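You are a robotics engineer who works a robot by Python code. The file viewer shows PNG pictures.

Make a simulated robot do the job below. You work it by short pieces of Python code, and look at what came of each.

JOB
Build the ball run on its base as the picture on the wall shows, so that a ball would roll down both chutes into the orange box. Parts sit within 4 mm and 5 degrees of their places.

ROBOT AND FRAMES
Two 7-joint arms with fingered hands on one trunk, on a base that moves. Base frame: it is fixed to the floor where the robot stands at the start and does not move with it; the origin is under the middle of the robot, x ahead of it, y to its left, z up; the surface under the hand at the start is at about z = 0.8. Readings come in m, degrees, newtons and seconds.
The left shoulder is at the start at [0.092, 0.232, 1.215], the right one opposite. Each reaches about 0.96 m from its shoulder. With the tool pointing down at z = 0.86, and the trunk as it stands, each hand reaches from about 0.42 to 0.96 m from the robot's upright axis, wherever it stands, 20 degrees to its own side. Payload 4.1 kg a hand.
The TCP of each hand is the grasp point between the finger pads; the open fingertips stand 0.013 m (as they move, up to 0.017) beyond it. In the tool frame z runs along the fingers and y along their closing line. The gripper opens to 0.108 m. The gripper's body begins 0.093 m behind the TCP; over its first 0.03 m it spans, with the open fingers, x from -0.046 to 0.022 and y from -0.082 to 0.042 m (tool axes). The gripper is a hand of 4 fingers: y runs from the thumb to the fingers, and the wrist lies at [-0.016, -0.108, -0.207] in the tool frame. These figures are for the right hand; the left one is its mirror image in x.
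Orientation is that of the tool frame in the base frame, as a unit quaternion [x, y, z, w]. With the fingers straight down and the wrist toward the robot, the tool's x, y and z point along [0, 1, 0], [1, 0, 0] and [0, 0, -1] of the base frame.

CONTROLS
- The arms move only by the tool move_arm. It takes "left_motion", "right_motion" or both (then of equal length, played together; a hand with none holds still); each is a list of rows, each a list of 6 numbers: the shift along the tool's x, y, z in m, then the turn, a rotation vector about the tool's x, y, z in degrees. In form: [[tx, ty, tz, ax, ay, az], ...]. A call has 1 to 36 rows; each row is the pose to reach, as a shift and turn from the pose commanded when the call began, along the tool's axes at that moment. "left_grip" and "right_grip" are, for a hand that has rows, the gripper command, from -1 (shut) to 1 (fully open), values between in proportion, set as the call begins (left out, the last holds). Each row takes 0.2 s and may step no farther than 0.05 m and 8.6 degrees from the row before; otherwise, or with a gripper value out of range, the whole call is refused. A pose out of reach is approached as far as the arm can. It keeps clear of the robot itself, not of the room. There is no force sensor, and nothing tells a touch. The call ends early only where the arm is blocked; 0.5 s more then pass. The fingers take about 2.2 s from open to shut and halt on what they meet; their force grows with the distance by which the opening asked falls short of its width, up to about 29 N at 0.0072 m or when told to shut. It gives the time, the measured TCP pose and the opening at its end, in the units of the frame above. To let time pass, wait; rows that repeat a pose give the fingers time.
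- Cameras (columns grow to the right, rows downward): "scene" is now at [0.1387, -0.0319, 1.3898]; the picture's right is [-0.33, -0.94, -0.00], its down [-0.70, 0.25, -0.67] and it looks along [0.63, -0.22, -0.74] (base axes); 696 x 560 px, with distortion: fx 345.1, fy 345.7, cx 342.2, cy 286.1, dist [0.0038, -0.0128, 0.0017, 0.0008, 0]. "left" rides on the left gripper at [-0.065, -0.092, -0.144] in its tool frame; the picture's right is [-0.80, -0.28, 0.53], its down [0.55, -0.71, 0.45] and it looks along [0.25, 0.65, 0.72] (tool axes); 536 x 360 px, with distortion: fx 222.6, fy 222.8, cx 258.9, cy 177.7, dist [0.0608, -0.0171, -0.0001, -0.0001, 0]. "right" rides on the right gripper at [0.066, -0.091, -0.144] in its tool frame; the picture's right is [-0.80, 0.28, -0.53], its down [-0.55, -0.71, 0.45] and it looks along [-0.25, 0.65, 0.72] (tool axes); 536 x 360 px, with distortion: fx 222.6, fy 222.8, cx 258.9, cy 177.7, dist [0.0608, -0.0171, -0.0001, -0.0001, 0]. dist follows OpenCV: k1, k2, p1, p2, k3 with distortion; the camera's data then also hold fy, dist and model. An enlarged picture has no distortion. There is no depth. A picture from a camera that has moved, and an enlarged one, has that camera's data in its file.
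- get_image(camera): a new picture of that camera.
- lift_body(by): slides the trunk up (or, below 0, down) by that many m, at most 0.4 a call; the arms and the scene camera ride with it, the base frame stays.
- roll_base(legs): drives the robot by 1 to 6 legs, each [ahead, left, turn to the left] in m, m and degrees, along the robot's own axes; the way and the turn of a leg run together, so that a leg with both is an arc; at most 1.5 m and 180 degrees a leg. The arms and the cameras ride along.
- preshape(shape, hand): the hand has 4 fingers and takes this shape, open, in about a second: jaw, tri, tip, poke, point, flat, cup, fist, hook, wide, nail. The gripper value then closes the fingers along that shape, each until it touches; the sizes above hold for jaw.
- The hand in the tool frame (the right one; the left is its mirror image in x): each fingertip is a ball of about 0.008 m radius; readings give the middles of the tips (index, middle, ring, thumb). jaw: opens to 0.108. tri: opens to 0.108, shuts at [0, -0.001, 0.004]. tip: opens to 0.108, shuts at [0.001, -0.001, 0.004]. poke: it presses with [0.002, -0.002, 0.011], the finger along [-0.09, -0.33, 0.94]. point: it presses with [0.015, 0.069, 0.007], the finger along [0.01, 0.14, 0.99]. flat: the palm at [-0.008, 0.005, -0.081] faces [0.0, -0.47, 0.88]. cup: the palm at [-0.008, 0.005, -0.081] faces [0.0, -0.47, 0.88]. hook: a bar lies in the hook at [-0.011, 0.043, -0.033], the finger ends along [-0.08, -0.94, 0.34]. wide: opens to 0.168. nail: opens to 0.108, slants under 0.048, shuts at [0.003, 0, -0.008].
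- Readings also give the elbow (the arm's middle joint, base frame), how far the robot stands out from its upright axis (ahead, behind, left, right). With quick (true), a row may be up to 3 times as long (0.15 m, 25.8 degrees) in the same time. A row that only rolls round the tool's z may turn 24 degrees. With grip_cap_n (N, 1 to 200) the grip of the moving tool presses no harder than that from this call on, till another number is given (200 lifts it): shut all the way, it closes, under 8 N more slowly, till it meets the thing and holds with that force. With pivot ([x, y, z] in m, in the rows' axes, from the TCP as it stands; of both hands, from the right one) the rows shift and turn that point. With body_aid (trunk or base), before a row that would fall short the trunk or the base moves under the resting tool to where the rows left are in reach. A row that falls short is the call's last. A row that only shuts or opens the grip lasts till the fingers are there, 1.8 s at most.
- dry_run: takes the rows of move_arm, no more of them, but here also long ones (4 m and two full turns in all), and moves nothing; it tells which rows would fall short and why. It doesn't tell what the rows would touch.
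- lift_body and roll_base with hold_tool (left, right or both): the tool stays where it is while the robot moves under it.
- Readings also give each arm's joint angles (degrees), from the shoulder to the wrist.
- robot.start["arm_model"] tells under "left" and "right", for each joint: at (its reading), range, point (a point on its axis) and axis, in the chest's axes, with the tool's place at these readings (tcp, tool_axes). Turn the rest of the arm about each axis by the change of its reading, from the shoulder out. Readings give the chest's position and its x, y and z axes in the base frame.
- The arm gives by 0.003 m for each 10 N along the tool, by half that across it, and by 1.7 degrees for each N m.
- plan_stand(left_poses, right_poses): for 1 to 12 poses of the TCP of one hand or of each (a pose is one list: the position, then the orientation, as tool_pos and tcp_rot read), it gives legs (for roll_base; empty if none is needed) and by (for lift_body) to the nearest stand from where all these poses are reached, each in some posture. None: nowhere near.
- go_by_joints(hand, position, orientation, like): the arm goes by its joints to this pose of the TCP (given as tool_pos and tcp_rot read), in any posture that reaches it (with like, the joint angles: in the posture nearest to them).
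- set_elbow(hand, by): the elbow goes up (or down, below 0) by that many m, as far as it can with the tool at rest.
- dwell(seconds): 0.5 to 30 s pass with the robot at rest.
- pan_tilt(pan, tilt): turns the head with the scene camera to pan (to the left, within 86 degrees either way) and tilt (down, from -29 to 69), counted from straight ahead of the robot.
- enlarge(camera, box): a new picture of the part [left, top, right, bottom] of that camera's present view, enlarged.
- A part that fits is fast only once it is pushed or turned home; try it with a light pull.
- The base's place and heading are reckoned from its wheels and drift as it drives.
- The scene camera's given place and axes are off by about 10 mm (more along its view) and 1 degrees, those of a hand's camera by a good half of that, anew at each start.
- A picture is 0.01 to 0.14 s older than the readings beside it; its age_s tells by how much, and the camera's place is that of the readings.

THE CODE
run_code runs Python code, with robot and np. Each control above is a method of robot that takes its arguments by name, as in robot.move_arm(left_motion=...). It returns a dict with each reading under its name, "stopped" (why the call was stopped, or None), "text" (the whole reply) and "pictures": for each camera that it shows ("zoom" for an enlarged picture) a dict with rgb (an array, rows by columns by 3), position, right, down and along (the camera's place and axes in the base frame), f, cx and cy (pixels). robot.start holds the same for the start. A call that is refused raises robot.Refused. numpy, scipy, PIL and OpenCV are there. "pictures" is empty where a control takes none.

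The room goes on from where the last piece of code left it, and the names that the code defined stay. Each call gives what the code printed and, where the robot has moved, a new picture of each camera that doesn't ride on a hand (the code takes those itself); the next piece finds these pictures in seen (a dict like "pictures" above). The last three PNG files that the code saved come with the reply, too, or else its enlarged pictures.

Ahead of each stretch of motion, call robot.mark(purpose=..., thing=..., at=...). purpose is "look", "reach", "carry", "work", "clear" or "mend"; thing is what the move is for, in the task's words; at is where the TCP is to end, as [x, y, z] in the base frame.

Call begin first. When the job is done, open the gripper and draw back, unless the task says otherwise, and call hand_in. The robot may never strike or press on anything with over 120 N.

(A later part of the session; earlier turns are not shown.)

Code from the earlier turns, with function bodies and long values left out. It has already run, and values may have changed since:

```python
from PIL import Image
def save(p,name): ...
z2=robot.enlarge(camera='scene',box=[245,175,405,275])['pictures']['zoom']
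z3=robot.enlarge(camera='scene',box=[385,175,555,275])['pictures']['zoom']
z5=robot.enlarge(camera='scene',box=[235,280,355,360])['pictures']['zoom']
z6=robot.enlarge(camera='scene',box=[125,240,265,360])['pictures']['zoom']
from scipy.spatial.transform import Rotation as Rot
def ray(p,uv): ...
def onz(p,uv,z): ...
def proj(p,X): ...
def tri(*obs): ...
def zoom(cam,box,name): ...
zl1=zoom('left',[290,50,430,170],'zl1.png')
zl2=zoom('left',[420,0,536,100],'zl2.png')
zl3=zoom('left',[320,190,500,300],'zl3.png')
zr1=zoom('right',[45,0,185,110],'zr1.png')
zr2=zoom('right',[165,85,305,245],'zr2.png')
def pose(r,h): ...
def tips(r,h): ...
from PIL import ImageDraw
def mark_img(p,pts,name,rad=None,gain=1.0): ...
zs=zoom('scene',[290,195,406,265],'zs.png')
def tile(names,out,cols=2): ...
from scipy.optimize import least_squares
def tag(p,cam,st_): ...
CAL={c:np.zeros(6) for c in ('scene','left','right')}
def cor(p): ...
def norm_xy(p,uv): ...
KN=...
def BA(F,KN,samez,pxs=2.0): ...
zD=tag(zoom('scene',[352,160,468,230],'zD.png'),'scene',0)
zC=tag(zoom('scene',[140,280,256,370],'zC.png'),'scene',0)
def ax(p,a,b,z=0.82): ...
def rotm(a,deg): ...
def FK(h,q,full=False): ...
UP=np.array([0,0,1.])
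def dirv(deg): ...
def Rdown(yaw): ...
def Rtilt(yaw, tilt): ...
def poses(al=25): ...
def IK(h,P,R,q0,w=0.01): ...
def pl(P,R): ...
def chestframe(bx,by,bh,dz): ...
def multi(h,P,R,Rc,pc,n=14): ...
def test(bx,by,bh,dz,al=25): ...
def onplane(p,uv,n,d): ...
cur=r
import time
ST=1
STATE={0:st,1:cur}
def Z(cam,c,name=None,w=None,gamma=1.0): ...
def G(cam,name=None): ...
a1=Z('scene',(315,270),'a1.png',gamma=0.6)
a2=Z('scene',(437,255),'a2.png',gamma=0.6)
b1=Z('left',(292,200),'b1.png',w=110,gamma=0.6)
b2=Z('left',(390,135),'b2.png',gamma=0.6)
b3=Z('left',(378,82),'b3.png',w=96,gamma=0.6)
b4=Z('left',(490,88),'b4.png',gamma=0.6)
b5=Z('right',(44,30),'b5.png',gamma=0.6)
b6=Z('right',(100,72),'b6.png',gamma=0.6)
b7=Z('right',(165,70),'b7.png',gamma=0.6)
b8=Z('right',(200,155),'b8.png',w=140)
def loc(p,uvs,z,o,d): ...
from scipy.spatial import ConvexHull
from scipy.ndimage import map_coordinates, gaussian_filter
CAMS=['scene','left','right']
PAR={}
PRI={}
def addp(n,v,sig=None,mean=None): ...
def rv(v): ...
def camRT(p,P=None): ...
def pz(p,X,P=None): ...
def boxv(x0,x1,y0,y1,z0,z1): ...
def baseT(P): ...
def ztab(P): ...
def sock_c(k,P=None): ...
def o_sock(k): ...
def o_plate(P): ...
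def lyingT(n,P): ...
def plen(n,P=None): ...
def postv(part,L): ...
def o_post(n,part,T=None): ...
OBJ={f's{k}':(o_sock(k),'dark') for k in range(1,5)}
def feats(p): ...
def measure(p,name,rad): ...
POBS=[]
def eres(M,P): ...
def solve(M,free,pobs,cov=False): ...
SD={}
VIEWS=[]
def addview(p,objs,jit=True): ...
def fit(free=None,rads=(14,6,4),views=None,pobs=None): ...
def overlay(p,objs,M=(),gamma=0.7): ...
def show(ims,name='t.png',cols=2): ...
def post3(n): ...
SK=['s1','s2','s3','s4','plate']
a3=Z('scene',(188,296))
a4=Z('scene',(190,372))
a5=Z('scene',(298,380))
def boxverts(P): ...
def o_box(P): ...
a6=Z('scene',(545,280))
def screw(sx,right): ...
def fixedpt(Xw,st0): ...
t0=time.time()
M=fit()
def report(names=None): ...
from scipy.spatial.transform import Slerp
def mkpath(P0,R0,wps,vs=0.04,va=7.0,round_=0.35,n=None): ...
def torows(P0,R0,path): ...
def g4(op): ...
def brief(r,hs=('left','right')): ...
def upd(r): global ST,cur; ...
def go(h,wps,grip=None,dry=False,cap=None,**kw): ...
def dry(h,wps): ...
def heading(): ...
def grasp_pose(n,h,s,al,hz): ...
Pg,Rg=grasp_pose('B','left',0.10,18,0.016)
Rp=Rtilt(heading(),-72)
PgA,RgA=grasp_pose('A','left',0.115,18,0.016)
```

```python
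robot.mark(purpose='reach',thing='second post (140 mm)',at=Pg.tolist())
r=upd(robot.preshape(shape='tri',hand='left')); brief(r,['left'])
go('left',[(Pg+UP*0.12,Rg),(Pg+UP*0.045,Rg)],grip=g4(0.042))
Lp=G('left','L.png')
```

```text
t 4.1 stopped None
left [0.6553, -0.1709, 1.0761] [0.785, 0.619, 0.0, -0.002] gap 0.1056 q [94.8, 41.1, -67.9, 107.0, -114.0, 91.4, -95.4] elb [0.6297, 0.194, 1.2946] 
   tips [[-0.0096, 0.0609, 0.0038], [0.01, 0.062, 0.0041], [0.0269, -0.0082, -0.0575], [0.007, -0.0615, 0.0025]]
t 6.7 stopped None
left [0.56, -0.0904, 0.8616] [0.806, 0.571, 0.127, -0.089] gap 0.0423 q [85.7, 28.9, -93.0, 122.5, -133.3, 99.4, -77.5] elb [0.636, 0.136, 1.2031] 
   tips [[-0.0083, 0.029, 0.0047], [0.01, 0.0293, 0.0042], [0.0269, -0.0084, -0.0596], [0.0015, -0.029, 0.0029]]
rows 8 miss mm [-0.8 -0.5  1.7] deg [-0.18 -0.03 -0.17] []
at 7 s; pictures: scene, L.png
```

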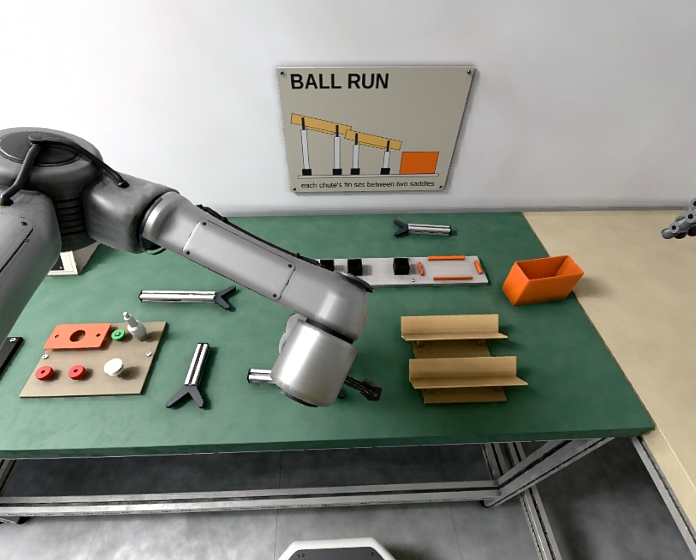

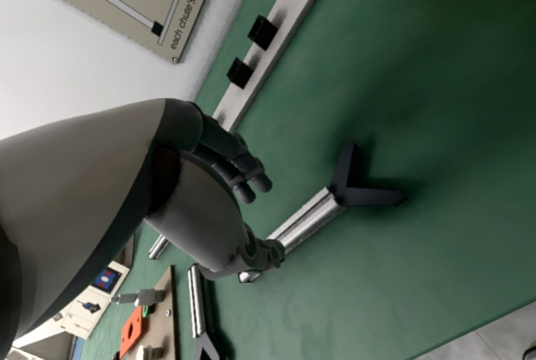

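```python
class Track(dict):
    def __init__(s,*a): super().__init__(*a); s.used=set()
    def __getitem__(s,k): s.used.add(k); return dict.__getitem__(s,k)
def solve(M,free,pobs,its=4):
    blocks=[]; grp={}
    for m in M: grp.setdefault((id(m[0]),m[1]),[]).append(m)
    for ms in grp.values():
        p,name=ms[0][:2]; I=np.concatenate([[m[2]]*len(m[4]) for m in ms]); J=np.concatenate([[m[3]]*len(m[4]) for m in ms]); Q=np.vstack([m[4] for m in ms])
        w=np.concatenate([[1/np.sqrt(max(1,len(m[4])/3))]*len(m[4]) for m in ms])
        def f(P,p=p,name=name,I=I,J=J,Q=Q):
            uv=pz(p,OBJ[name][0](P),P); a=uv[I]; d=uv[J]-a; e=Q-a
            return (e[:,0]*d[:,1]-e[:,1]*d[:,0])/np.hypot(d[:,0],d[:,1])
        R,t=camRT(p); zc=((OBJ[name][0](PAR).mean(0)-t)@R)[2]; sg=np.hypot(0.9,0.00015*p['f']/zc)
        blocks.append((f,w/sg,1.5*sg))
    for p,uv,fn,sig in pobs:
        R,t=camRT(p); zc=((fn(PAR)-t)@R)[2]; s=np.hypot(1.0,sig*p['f']/zc)
        blocks.append((lambda P,p=p,uv=uv,fn=fn: pz(p,fn(P),P)[0]-uv,np.ones(2)/s,3*s))
    off={}; o=0
    for n in free: off[n]=o; o+=len(PAR[n])
    deps=[]
    for f,w,c in blocks:
        T=Track(PAR); f(T); deps.append([n for n in T.used if n in off])
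    for it in range(its):
        H=np.zeros((o,o)); g=np.zeros(o)
        for (f,w,c),dp in zip(blocks,deps):
            if not dp: continue
            e=f(PAR); ww=w/np.sqrt(1+(e/c)**2); cols=[]; Jb=[]
            for n in dp:
                v=PAR[n]
                for k in range(len(v)):
                    v2=v.copy(); v2[k]+=1e-6; PAR[n]=v2; Jb.append((f(PAR)-e)/1e-6*ww); cols.append(off[n]+k)
                PAR[n]=v
            Jb=np.array(Jb); H[np.ix_(cols,cols)]+=Jb@Jb.T; g[cols]+=Jb@(e*ww)
        for n in free:
            k=np.arange(off[n],off[n]+len(PAR[n])); m,s=PRI[n]; H[k,k]+=1/s**2; g[k]+=(PAR[n]-m)/s**2
        C=np.linalg.inv(H); dx=-C@g
        for n in free: PAR[n]=PAR[n]+dx[off[n]:off[n]+len(PAR[n])]; SD[n]=np.sqrt(np.diag(C))[off[n]:off[n]+len(PAR[n])]
def ZX(cam,X,w=None,name=None,gamma=1.0):
    g=G(cam); return Z(cam,proj(cor(g),X)[0],name=name,w=w,gamma=gamma)
def cor(p):
    R,t=camRT(p); q={k:v for k,v in p.items()}; q['position']=t; q['right'],q['down'],q['along']=R.T; return q
c1=Z('left',(345,195),w=170); c2=Z('left',(250,52),w=130); c3=Z('left',(200,310),w=150); c4=Z('left',(255,190))
addview(c1,post3('B')); addview(c2,['s3','s4','plate']); addview(c3,['C'])
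t0=time.time(); M=fit(rads=(10,4)); print(time.time()-t0); report(['cal_left','cal_scene','base','tab','pB','pA','pC'])
print('index,middle',pz(c4,tips(cur,'left')[:2]))
im=overlay(c4,[],gamma=0.5); d=ImageDraw.Draw(im)
for Xk in tips(cur,'left'):
    u,v=pz(c4,Xk)[0]; R,t=camRT(c4); rr=0.008*c4['f']/((Xk-t)@R)[2]; d.ellipse([u-rr,v-rr,u+rr,v+rr],outline=(255,0,0))
show([overlay(c1,post3('B'),M),overlay(c2,SK,M),overlay(c3,post3('C'),M),im])
```

```text
edges 325 pts 3317 median px 0.29
10.701855421066284
cal_left [-0.0024  0.0046  0.0016 -0.0085 -0.011  -0.0009] +- [0.0006 0.0005 0.0007 0.0014 0.0013 0.0011]
cal_scene [ 0.0038 -0.0089 -0.0019 -0.0168  0.0087 -0.0024] +- [0.0011 0.0007 0.0007 0.0011 0.0016 0.0013]
base [ 0.8416 -0.0949 -0.2373  0.8111] +- [0.0009 0.0007 0.0015 0.0007]
tab [0.0121] +- [0.0002]
pB [ 0.5939  0.0041 -1.9068] +- [0.0009 0.0006 0.0019]
pA [ 0.8548  0.2165 -1.8656] +- [0.0012 0.0009 0.0027]
pC [0.6841 0.0828 2.8552] +- [0.001  0.0007 0.0024]
index,middle [[319.8634 153.8283]
 [221.2313 215.2982]]
at 7 s; pictures: t.png
```

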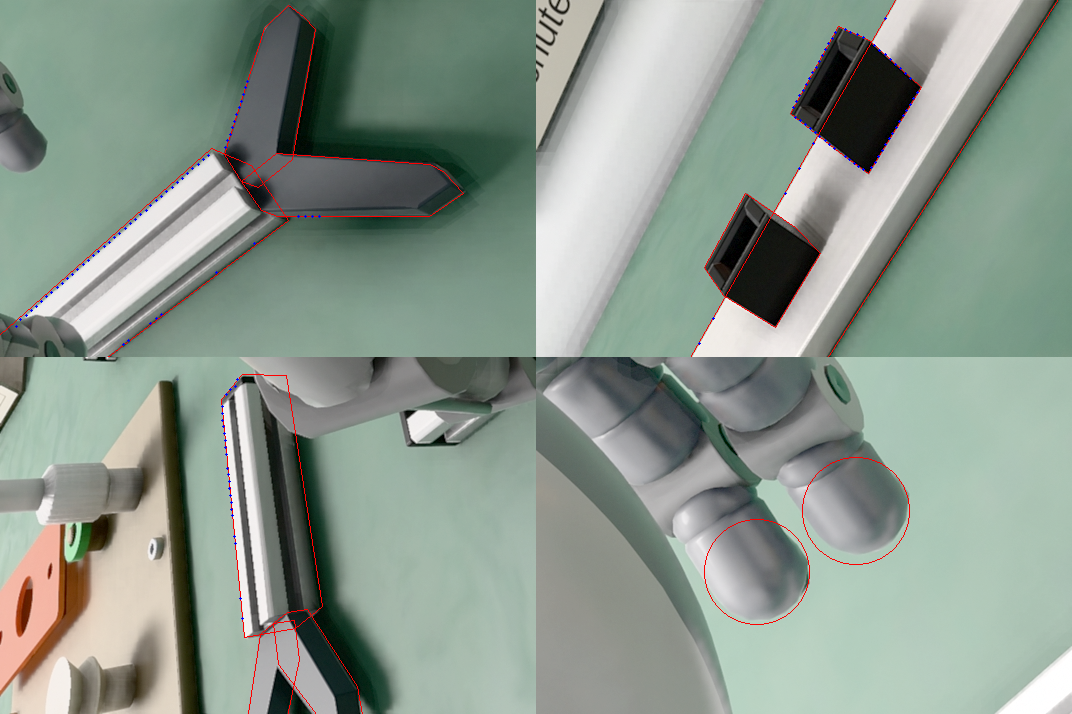

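```python
Pg,Rg=grasp_pose('B','left',0.10,18,0.0165)
go('left',[(Pg,Rg)],vs=0.02)
def grip(h,g,cap=None):
    a={h+'_motion':[[0,0,0,0,0,0]],h+'_grip':g}
    if cap: a['grip_cap_n']=cap
    r=upd(robot.move_arm(**a)); brief(r,[h]); return r
grip('left',-1)
c1=Z('left',(290,215),w=200); show([overlay(c1,post3('B'),gamma=0.6)])
```

```text
t 7.9 stopped None
left [0.5609, -0.0891, 0.8162] [0.805, 0.572, 0.126, -0.091] gap 0.0424 q [82.1, 26.7, -96.9, 119.1, -138.2, 97.3, -76.6] elb [0.6345, 0.132, 1.1711] 
   tips [[-0.0088, 0.0281, 0.0047], [0.01, 0.0293, 0.0042], [0.0269, -0.0084, -0.0596], [0.0015, -0.029, 0.0029]]
rows 4 miss mm [-0.   1.2  0.7] deg [-0.06  0.16  0.06] []
t 9.6 stopped None
left [0.5607, -0.0888, 0.8159] [0.806, 0.572, 0.126, -0.089] gap 0.0173 q [82.1, 26.7, -96.9, 119.2, -138.2, 97.3, -76.5] elb [0.6344, 0.1311, 1.1701] 
   tips [[-0.0084, 0.0132, 0.0044], [0.0094, 0.0135, 0.0047], [0.0264, -0.0077, -0.062], [-0.0009, -0.0172, 0.002]]
at 10 s; pictures: scene, t.png
```

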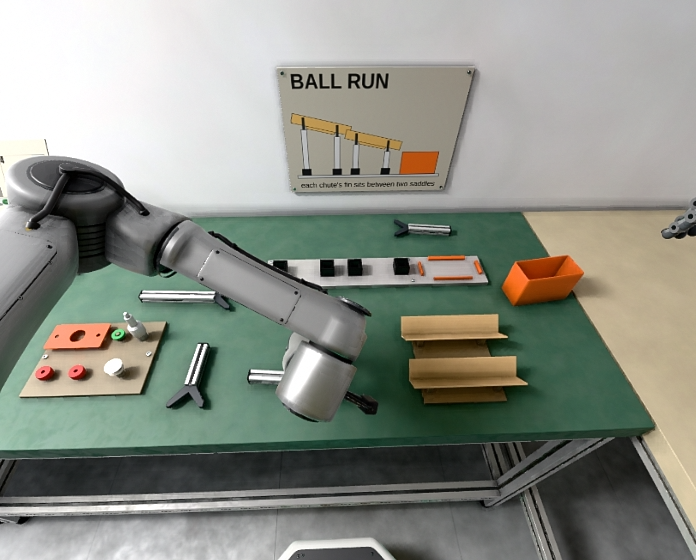

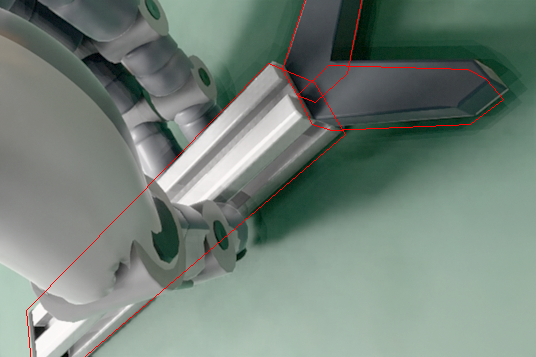

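```python
def inhand_from_table(n,h):
    P,R=pose(cur,h); Rp,tp=lyingT(n,PAR); return R.T@Rp,R.T@(tp-P)
def place_pose(Rh,th,k,dz,h):
    """tool pose that puts the held post upright with its foot dz above the plate at socket k"""
    Rb,_=baseT(PAR); best=None
    for s in (1,-1):
        y=s*Rb[:,0]; Rp=np.stack([np.cross(y,UP),y,UP],1); R=Rp@Rh.T
        if R[:,1]@Rb[:,0]>0: best=(sock_c(k)+UP*dz-R@th,R)
    return best
Rh,th=inhand_from_table('B','left'); print(Rh,th)
Ph,Rpl=place_pose(Rh,th,2,0.025+0.012,'left')
P0,R0=pose(cur,'left')
wps=[(P0+UP*0.07,R0),(Ph+UP*0.03,Rpl),(Ph,Rpl)]
for p,R in mkpath(P0,R0,wps): print(np.round(p,3),'foot',np.round(p+R@th,3))
robot.mark(purpose='carry',thing='second post to socket 2',at=(Ph-UP*0.037).tolist())
go('left',wps)
Lp=G('left','L.png')
```

```text
[[ 0.3047 -0.0003 -0.9524]
 [ 0.0007 -1.      0.0005]
 [-0.9524 -0.0008 -0.3047]] [0.0919 0.0007 0.0366]
[ 0.561 -0.089  0.837] foot [0.594 0.004 0.831]
[ 0.562 -0.089  0.875] foot [0.595 0.004 0.867]
[ 0.575 -0.095  0.891] foot [ 0.608 -0.003  0.875]
[ 0.595 -0.103  0.898] foot [ 0.626 -0.013  0.871]
[ 0.614 -0.111  0.905] foot [ 0.644 -0.025  0.867]
[ 0.634 -0.119  0.912] foot [ 0.661 -0.038  0.863]
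[ 0.653 -0.127  0.919] foot [ 0.678 -0.052  0.86 ]
[ 0.672 -0.135  0.926] foot [ 0.695 -0.067  0.858]
[ 0.692 -0.143  0.932] foot [ 0.712 -0.083  0.857]
[ 0.711 -0.151  0.939] foot [ 0.728 -0.1    0.857]
[ 0.731 -0.16   0.946] foot [ 0.744 -0.118  0.858]
[ 0.75  -0.168  0.953] foot [ 0.761 -0.136  0.86 ]
[ 0.769 -0.176  0.96 ] foot [ 0.777 -0.155  0.864]
[ 0.789 -0.184  0.967] foot [ 0.793 -0.174  0.869]
[ 0.808 -0.192  0.974] foot [ 0.809 -0.194  0.875]
[ 0.817 -0.195  0.962] foot [ 0.816 -0.202  0.864]
[ 0.817 -0.195  0.947] foot [ 0.816 -0.202  0.848]
t 13.5 stopped None
left [0.8174, -0.1959, 0.9457] [0.637, 0.501, -0.459, 0.363] gap 0.013 q [80.6, 46.4, -104.2, 75.5, -107.6, -20.1, -77.7] elb [0.6258, 0.2631, 1.1937] 
   tips [[-0.0084, 0.0132, 0.0044], [0.0095, 0.013, 0.0042], [0.028, -0.0043, -0.0715], [-0.0003, -0.0167, 0.0034]]
rows 17 miss mm [ 0.9 -0.6 -1.1] deg [ 0.55 -0.25  0.03] []
at 14 s; pictures: scene, L.png
```

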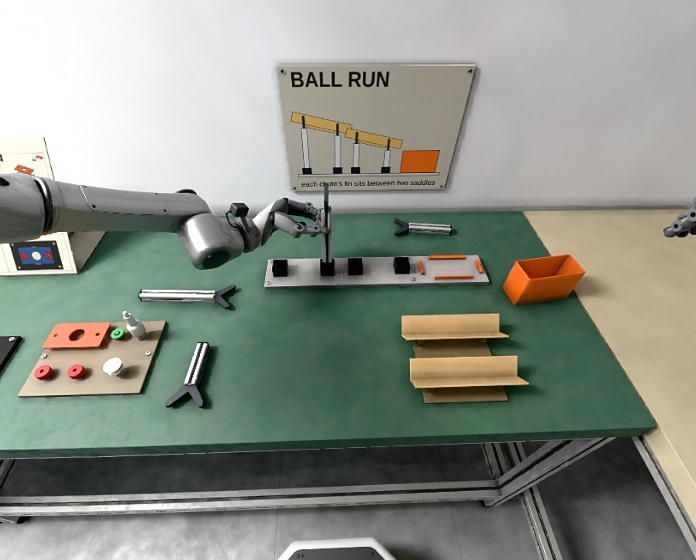

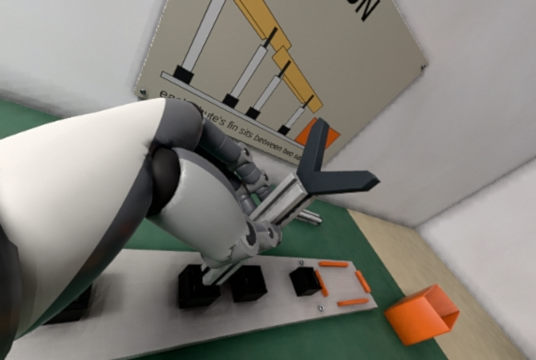

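```python
def held(n,Rw,tw,key):
    """free pose of a post (world frame), valid for one robot state"""
    addp(key,np.zeros(6),[0.01]*3+[0.2]*3)
    def T(P):
        e=P[key]; return Rw@rv(e[3:]),tw+e[:3]
    OBJ[key]=(o_post(n,'shaft',T),'any')
    for s in '+-': OBJ[key+s]=(o_post(n,'p'+s,T),'any')
    return T
P,R=pose(cur,'left'); TB=held('B',R@Rh,P+R@th,'hB')
d1=Z('scene',(325,232),w=135); d2=Z('left',(315,180),w=190); d3=Z('left',(222,280),w=110); d4=Z('left',(340,285),w=120); d5=ZX('right',sock_c(2)+UP*0.06,w=150)
show([overlay(d2,post3('hB'),gamma=0.6),overlay(d3,['hB']+SK,gamma=0.5),overlay(d4,SK,gamma=0.6),overlay(d5,post3('hB')+SK,gamma=0.6)],'t2.png')
show([overlay(d1,post3('hB')+SK,gamma=0.7)])
```

```text
at 14 s; pictures: t2.png, t.png
```

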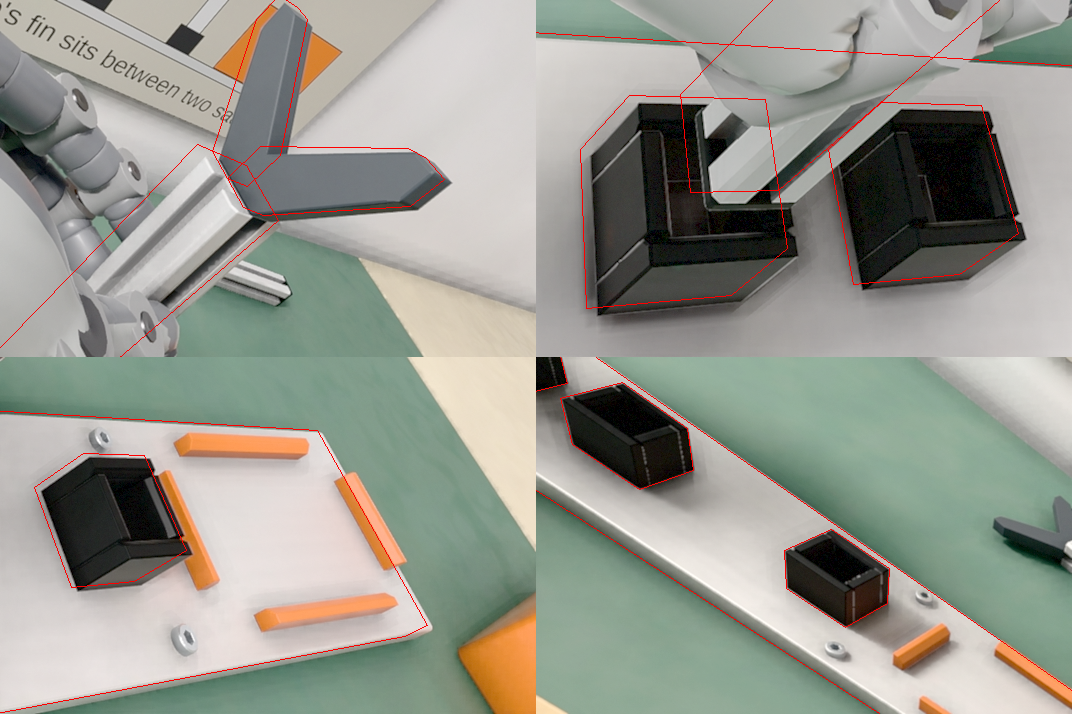

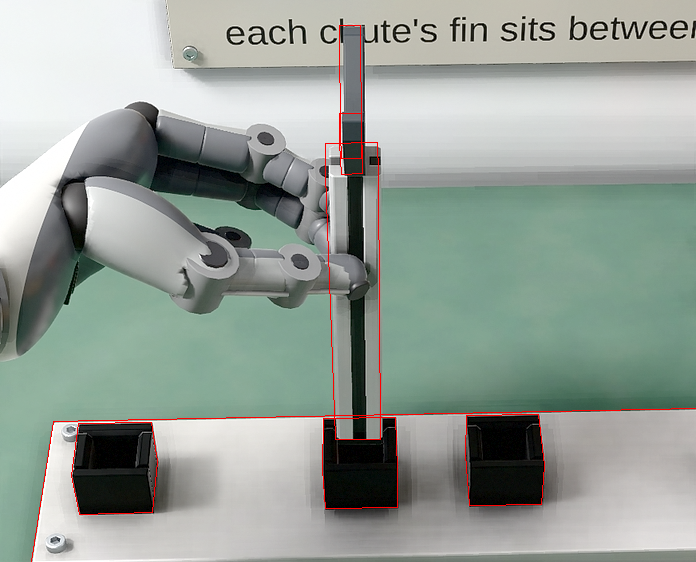

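```python
for k in list(OBJ):
    if not k.endswith('*'): OBJ[k+'*']=(OBJ[k][0],'any')
d6=Z('left',(65,305),w=130)
addview(d1,['s1','s2','s3','plate']+post3('hB')); addview(d2,post3('hB')); addview(d3,['s2','s3','plate']); addview(d4,['s4','plate']); addview(d6,['s1','plate'])
for p,uv,sx,rt in [(d4,(182,281),-1,1),(d4,(97,81),1,1)]: POBS.append((p,np.array(uv,float),screw(sx,rt),0.0001))
def hpt(T,v): 
    def f(P):
        R,t=T(P); return t+R@np.array(v)
    return f
# which local corner is which
Rw,tw=TB(PAR); print(Rw)
for v in boxv(-.01,.01,-.01,.01,0,0)[::2]: print(v,pz(d3,tw+Rw@v))
Image.fromarray((255*(d3['rgb']/255.)**0.45).astype(np.uint8)).resize((1072,714),Image.BICUBIC).save('t.png')
```

```text
[[ 0.2345 -0.9721 -0.0044]
 [ 0.9721  0.2345 -0.0096]
 [ 0.0103 -0.002   0.9999]]
[-0.01 -0.01  0.  ] [[228.8126  97.7852]]
[-0.01  0.01  0.  ] [[242.8292 190.307 ]]
[ 0.01 -0.01  0.  ] [[144.4018  94.8298]]
[0.01 0.01 0.  ] [[154.1121 192.3605]]
at 14 s; pictures: t.png
```

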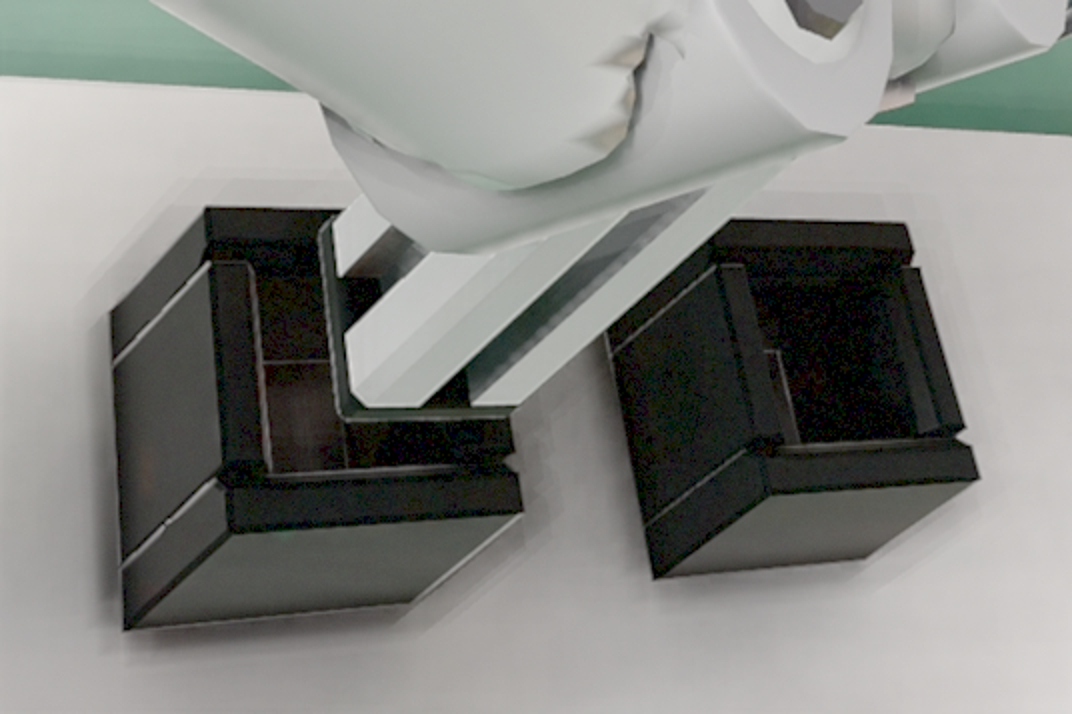

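```python
for uv,v in [((169.0,209.5),(.01,.01,0)),((158.3,115),(.01,-.01,0)),((255.5,208.3),(-.01,.01,0))]: POBS.append((d3,np.array(uv),hpt(TB,v),0.0003))
# start the held pose from the corner marks
PAR['hB']=np.array([-0.002,-0.001,0,0,0,0.])
M=fit(rads=(12,6,4)); report(['cal_left','cal_scene','cal_right','base','tab','hB'])
def offs(T,k):
    Rw,tw=T(PAR); Rb,_=baseT(PAR); d=Rb.T@(tw-sock_c(k)); Rl=Rb.T@Rw
    ax=Rl[:,2]; y=Rl[:,1]*np.sign(Rl[0,1])
    print('foot (away,left,up) mm',np.round(d*1000,1),'lean away/left deg',np.round(np.degrees(ax[:2]),2),'twist',np.round(np.degrees(np.arctan2(y[1],y[0])),2))
offs(TB,2); print(PAR[f'j_left{ST}'])
show([overlay(d2,post3('hB'),M,gamma=0.6),overlay(d3,['hB']+SK,M,gamma=0.5),overlay(d4,SK,M,gamma=0.6),overlay(d6,SK,M,gamma=0.6)],'t2.png')
show([overlay(d1,post3('hB')+SK,M,gamma=0.7)])
```

```text
edges 389 pts 3913 median px 0.32
cal_left [-0.0026  0.0043  0.0011 -0.008  -0.0101  0.0002] +- [0.0004 0.0004 0.0006 0.0009 0.0011 0.0009]
cal_scene [ 0.003  -0.0091 -0.0016 -0.0169  0.0107 -0.0026] +- [0.0009 0.0006 0.0006 0.001  0.0013 0.001 ]
cal_right [ 0.0092  0.0045  0.0053 -0.0087  0.0019 -0.0053] +- [0.0006 0.0006 0.0009 0.0015 0.0013 0.0011]
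base [ 0.8404 -0.0958 -0.2374  0.812 ] +- [0.0007 0.0005 0.0011 0.0005]
tab [0.012] +- [0.0001]
hB [-0.0037 -0.0008  0.0005  0.0176  0.0003 -0.0131] +- [0.0007 0.0005 0.0005 0.0018 0.0016 0.0034]
foot (away,left,up) mm [-1.3 -0.  35.5] lean away/left deg [ 0.89 -0.58] twist -0.7
[-0.0002 -0.0004  0.      0.0002 -0.0004  0.0014]
at 14 s; pictures: t2.png, t.png
```

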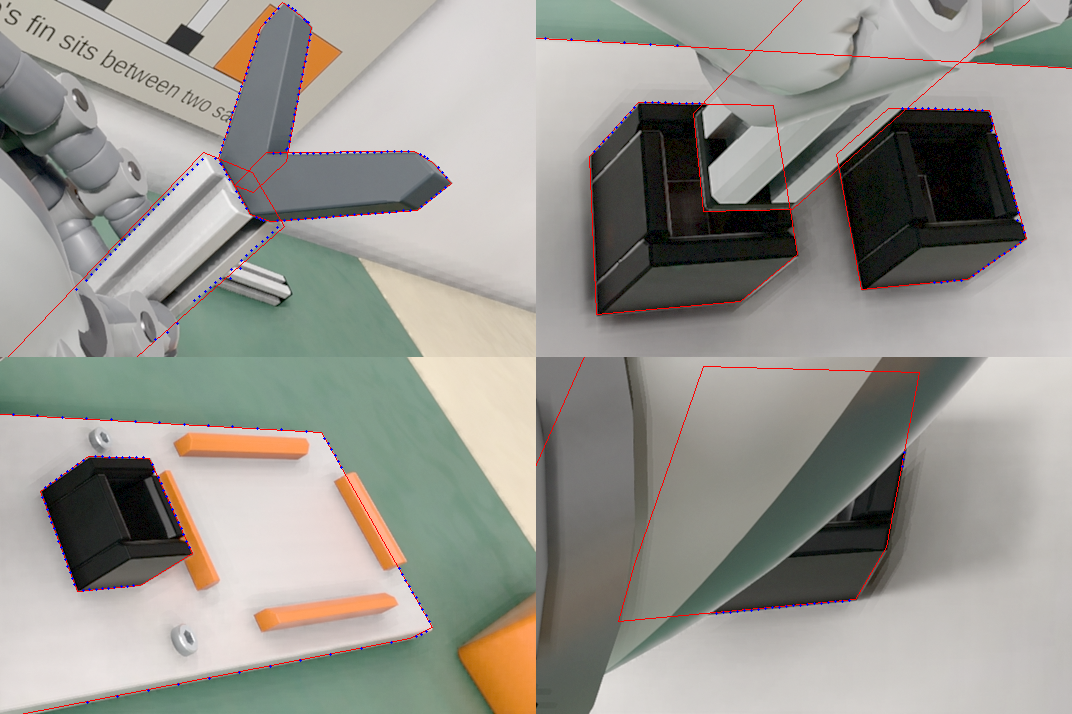

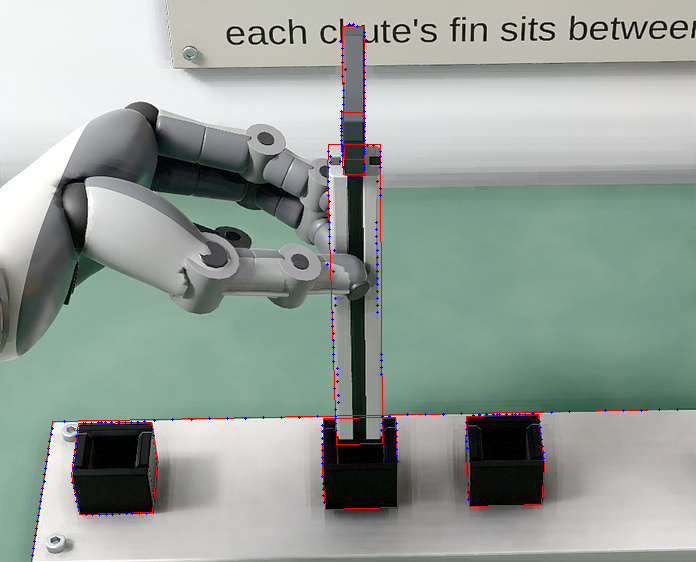

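```python
def inhand(T,h):
    P,R=pose(cur,h); Rw,tw=T(PAR); return R.T@Rw,R.T@(tw-P)
Rh,th=inhand(TB,'left')
go('left',[place_pose(Rh,th,2,0.029,'left'),place_pose(Rh,th,2,0.020,'left'),place_pose(Rh,th,2,-0.0015,'left')],vs=0.008,va=0.8)
P,R=pose(cur,'left'); TB2=held('B',R@Rh,P+R@th,'hB2')
d1=Z('scene',(325,240),w=120); d2=Z('left',(315,180),w=190); d3=Z('left',(240,280),w=130)
show([overlay(d2,post3('hB2'),gamma=0.6),overlay(d3,['hB2']+SK,gamma=0.5)],'t2.png')
show([overlay(d1,post3('hB2')+SK,gamma=0.7)])
```

```text
t 15.3 stopped None
left [0.8167, -0.1962, 0.9109] [0.631, 0.502, -0.458, 0.373] gap 0.0129 q [75.6, 44.2, -102.4, 72.1, -107.5, -22.3, -80.8] elb [0.6278, 0.257, 1.1608] 
   tips [[-0.008, 0.0124, 0.0043], [0.0063, 0.0128, 0.0045], [0.028, -0.0043, -0.0715], [0.0008, -0.0172, 0.0017]]
rows 7 miss mm [-0.6 -1.4  2.2] deg [-0.1   0.45  0.28] []
at 15 s; pictures: scene, t2.png, t.png
```

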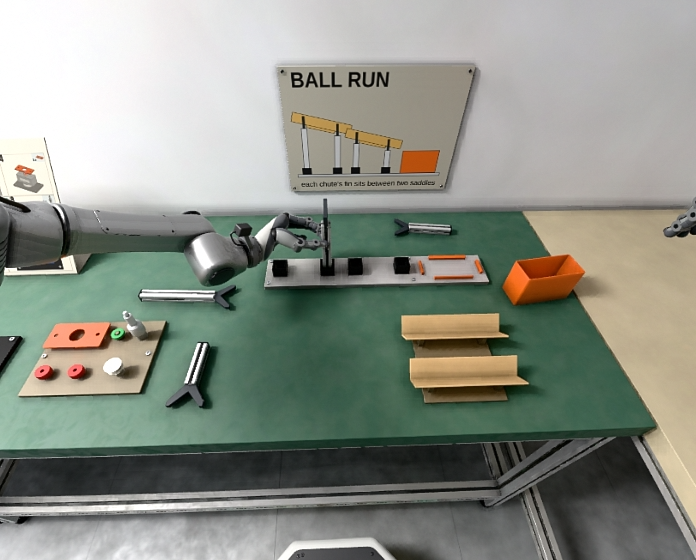

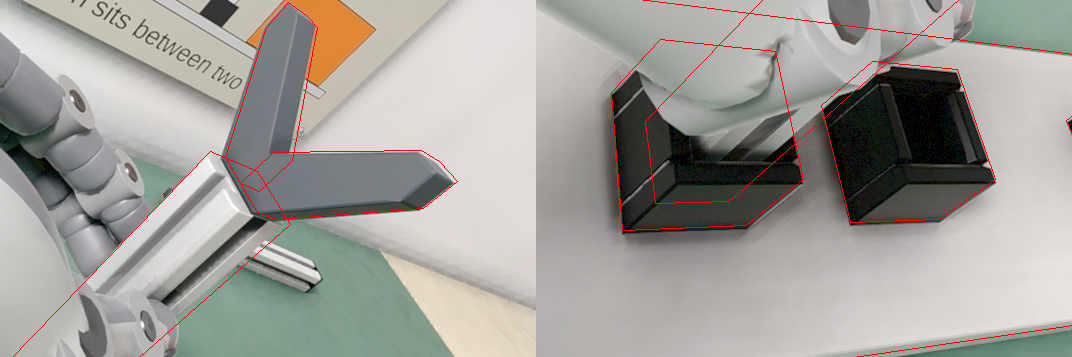

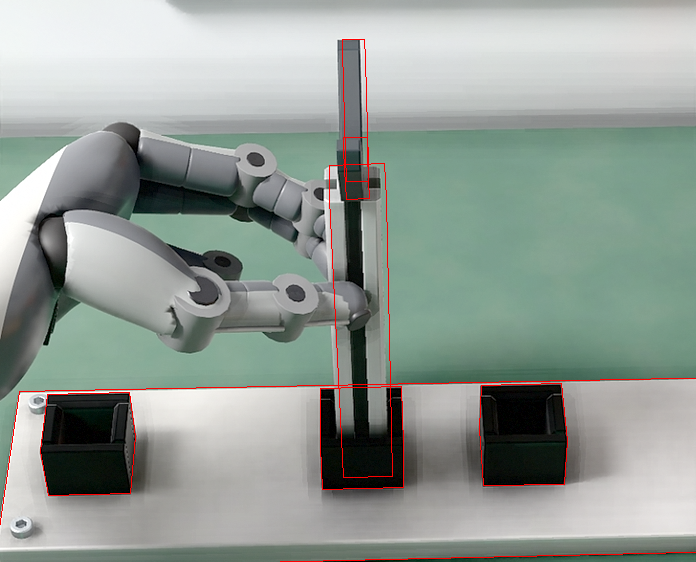

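```python
def localfit(vs,keys,pobs=(),rads=(12,6,4)):
    for p,o in vs:
        k=f"j_{p['cam']}{p['st']}"
        if k not in PAR: addp(k,np.zeros(6),[0.0005]*3+[np.radians(0.08)]*3)
    free=list(keys)+sorted({f"j_{p['cam']}{p['st']}" for p,o in vs})
    return fit(free=free,views=vs,pobs=list(pobs),rads=rads)
M=localfit([(d1,['s1','s2','s3','plate']+post3('hB2')),(d2,post3('hB2')),(d3,['s2','s3','plate'])],['hB2'])
offs(TB2,2); print(SD['hB2'])
```

```text
edges 53 pts 472 median px 0.41
foot (away,left,up) mm [-1.2 -0.2  0.7] lean away/left deg [0.34 0.35] twist -0.19
[0.0004 0.0003 0.0002 0.0027 0.002  0.0029]
at 15 s; pictures: none, as the robot has not moved
```

```python
P0,R0=pose(cur,'left')
robot.mark(purpose='clear',thing='second post',at=(P0-R0[:,2]*0.05).tolist())
grip('left',g4(0.044))
Pg,Rg=grasp_pose('A','left',0.115,18,0.0165)
robot.mark(purpose='reach',thing='tallest post (166 mm)',at=Pg.tolist())
P0,R0=pose(cur,'left')
go('left',[(P0-R0[:,2]*0.06,R0),(Pg+UP*0.10,Rg),(Pg+UP*0.045,Rg)])
Lp=G('left','L.png')
```

```text
t 16.9 stopped None
left [0.8163, -0.1957, 0.9079] [0.632, 0.503, -0.458, 0.373] gap 0.045 q [75.5, 44.2, -102.4, 72.1, -107.5, -22.3, -81.0] elb [0.6244, 0.2551, 1.1603] 
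   tips [[-0.0086, 0.0282, 0.0041], [0.0085, 0.0295, 0.0038], [0.0267, -0.0065, -0.0606], [0.0024, -0.0296, 0.0024]]
t 20.8 stopped None
left [0.8209, 0.106, 0.8622] [0.794, 0.588, 0.126, -0.091] gap 0.0452 q [105.4, 51.2, -132.4, 98.0, -128.9, 41.6, -93.5] elb [0.6047, 0.2566, 1.3421] 
   tips [[-0.0086, 0.0282, 0.0041], [0.0085, 0.0295, 0.0038], [0.0267, -0.0065, -0.0606], [0.0024, -0.0296, 0.0024]]
rows 17 miss mm [0.9 1.4 0.7] deg [-0.18 -0.17 -0.06] []
at 21 s; pictures: scene, L.png
```

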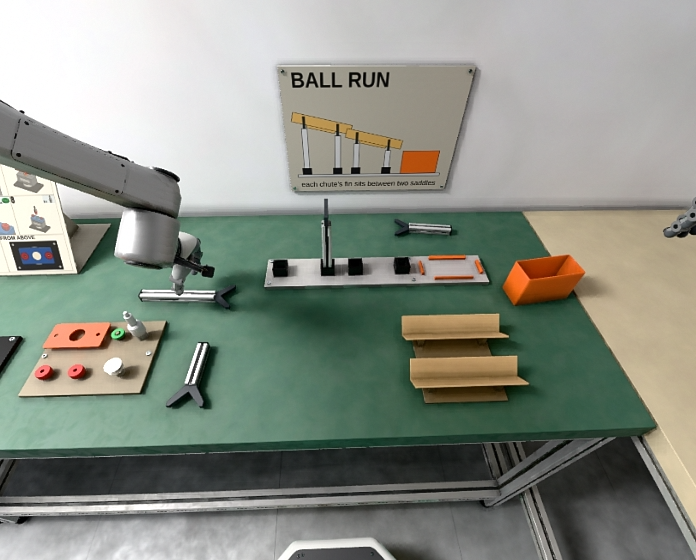

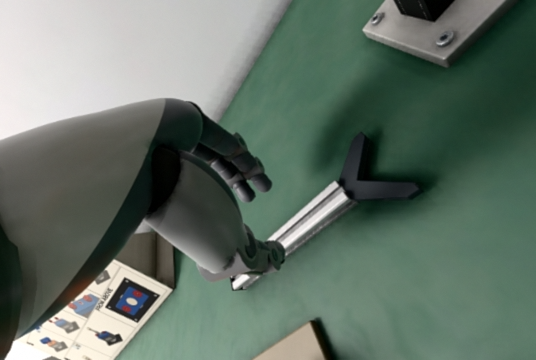

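```python
def standing(n,k):
    key='st'+n; addp(key,np.zeros(6),[0.001,0.001,0.004,0.03,0.03,0.05])
    def T(P):
        Rb,_=baseT(P); y=Rb[:,0]; e=P[key]; return np.stack([np.cross(y,UP),y,UP],1)@rv(e[3:]),sock_c(k,P)+e[:3]
    OBJ[key]=(o_post(n,'shaft',T),'any')
    for s in '+-': OBJ[key+s]=(o_post(n,'p'+s,T),'any')
    return T
SB=standing('B',2)
e1=Z('scene',(325,238)); c1=Z('left',(350,190),w=190); c2=Z('left',(430,40),w=140)
addview(e1,['s1','s2','s3','plate','stB+','stB-']); addview(c1,['A','A+*','A-*']); addview(c2,['s1','plate'])
M=fit(rads=(8,4)); report(['cal_left','base','pA']); offs(SB,2)
show([overlay(c1,post3('A'),M),overlay(c2,SK,M)],'t2.png'); show([overlay(e1,post3('stB'),M)])
```

```text
edges 437 pts 4314 median px 0.34
cal_left [-0.0024  0.0042  0.0009 -0.0089 -0.0107 -0.0003] +- [0.0004 0.0004 0.0005 0.0008 0.001  0.0008]
base [ 0.8399 -0.0957 -0.2371  0.8121] +- [0.0006 0.0004 0.0009 0.0004]
pA [ 0.8535  0.2148 -1.8679] +- [0.0008 0.0006 0.0018]
foot (away,left,up) mm [-0.1  1.4  2.4] lean away/left deg [-1.05 -0.58] twist -0.34
at 21 s; pictures: t2.png, t.png
```

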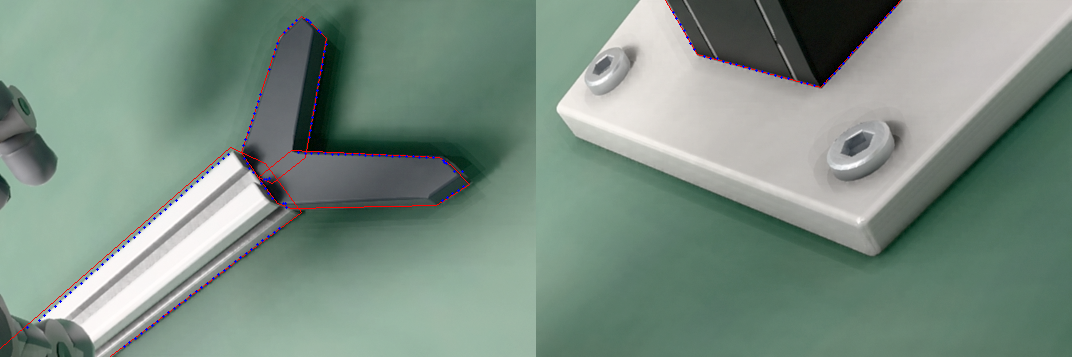

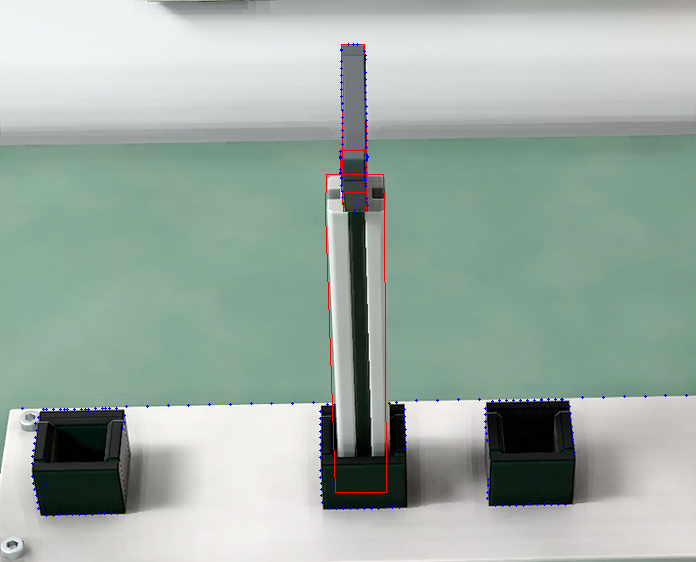

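```python
Pg,Rg=grasp_pose('A','left',0.115,18,0.0160); Pg=Pg+Rg[:,1]*0.0015
go('left',[(Pg,Rg)],vs=0.02)
grip('left',-1)
c1=Z('left',(290,215),w=200); show([overlay(c1,post3('A'),gamma=0.6)])
```

```text
t 21.9 stopped None
left [0.8222, 0.1034, 0.8155] [0.794, 0.588, 0.125, -0.09] gap 0.0452 q [95.6, 51.7, -124.1, 95.2, -134.2, 45.5, -95.0] elb [0.6176, 0.2721, 1.2865] 
   tips [[-0.0086, 0.0282, 0.0041], [0.0085, 0.0295, 0.0038], [0.0267, -0.0065, -0.0606], [0.0024, -0.0296, 0.0024]]
rows 4 miss mm [ 0.9 -1.  -0.6] deg [-0.34 -0.14  0.03] []
t 23.6 stopped None
left [0.822, 0.1035, 0.8153] [0.794, 0.588, 0.125, -0.09] gap 0.0169 q [95.6, 51.8, -124.0, 95.3, -134.3, 45.5, -94.9] elb [0.6176, 0.2721, 1.2865] 
   tips [[-0.0091, 0.0141, 0.0038], [0.0097, 0.0135, 0.0038], [0.0267, -0.0067, -0.0619], [-0.0001, -0.0163, 0.0029]]
at 24 s; pictures: scene, t.png
```

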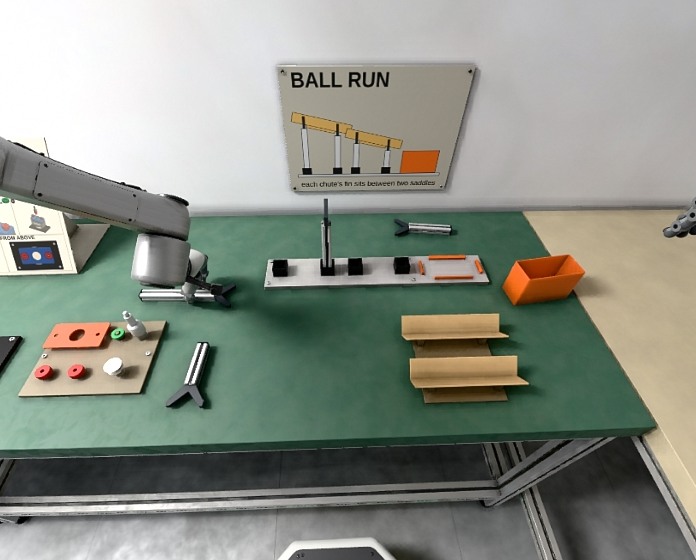

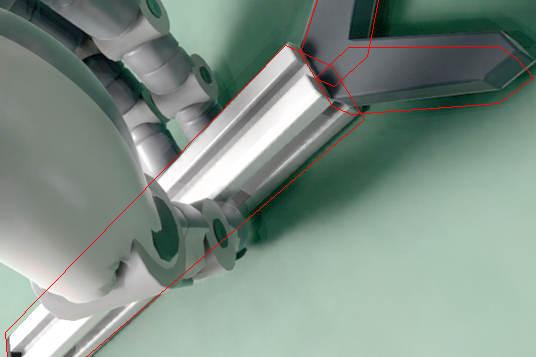

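```python
Rh,th=inhand_from_table('A','left')
Ph,Rpl=place_pose(Rh,th,1,0.025+0.012,'left')
P0,R0=pose(cur,'left')
wps=[(P0+UP*0.08,R0),(Ph+UP*0.03,Rpl),(Ph,Rpl)]
print([np.round((p+R@th)[2],3) for p,R in mkpath(P0,R0,wps)])
robot.mark(purpose='carry',thing='tallest post to socket 1',at=(Ph-UP*0.037).tolist())
go('left',wps)
P,R=pose(cur,'left'); TA=held('A',R@Rh,P+R@th,'hA')
d1=Z('scene',(290,225),w=150); d2=Z('left',(325,170),w=210); d3=Z('left',(212,280),w=120); d4=Z('left',(300,270),w=170)
show([overlay(d2,post3('hA'),gamma=0.6),overlay(d3,['hA']+SK,gamma=0.5),overlay(d4,SK+post3('stB'),gamma=0.6)],'t2.png')
show([overlay(d1,post3('hA')+SK,gamma=0.7)])
Image.fromarray((255*(d3['rgb']/255.)**0.45).astype(np.uint8)).resize((1072,714),Image.BICUBIC).save('t3.png')
```

```text
[np.float64(0.832), np.float64(0.871), np.float64(0.886), np.float64(0.881), np.float64(0.875), np.float64(0.87), np.float64(0.865), np.float64(0.862), np.float64(0.859), np.float64(0.858), np.float64(0.859), np.float64(0.86), np.float64(0.864), np.float64(0.869), np.float64(0.876), np.float64(0.865), np.float64(0.849)]
t 27.6 stopped None
left [0.8427, -0.0926, 0.9625] [0.637, 0.501, -0.461, 0.362] gap 0.013 q [38.6, 45.1, -41.3, 76.5, -55.2, 26.0, -171.3] elb [0.5304, 0.3483, 0.9989] 
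   tips [[-0.0079, 0.0142, 0.0036], [0.0091, 0.013, 0.0038], [0.0266, -0.0046, -0.0707], [-0.0001, -0.0161, 0.0019]]
rows 17 miss mm [-0.8 -1.4 -2.2] deg [ 0.51 -0.11 -0.31] []
at 28 s; pictures: scene, t2.png, t.png, t3.png
```

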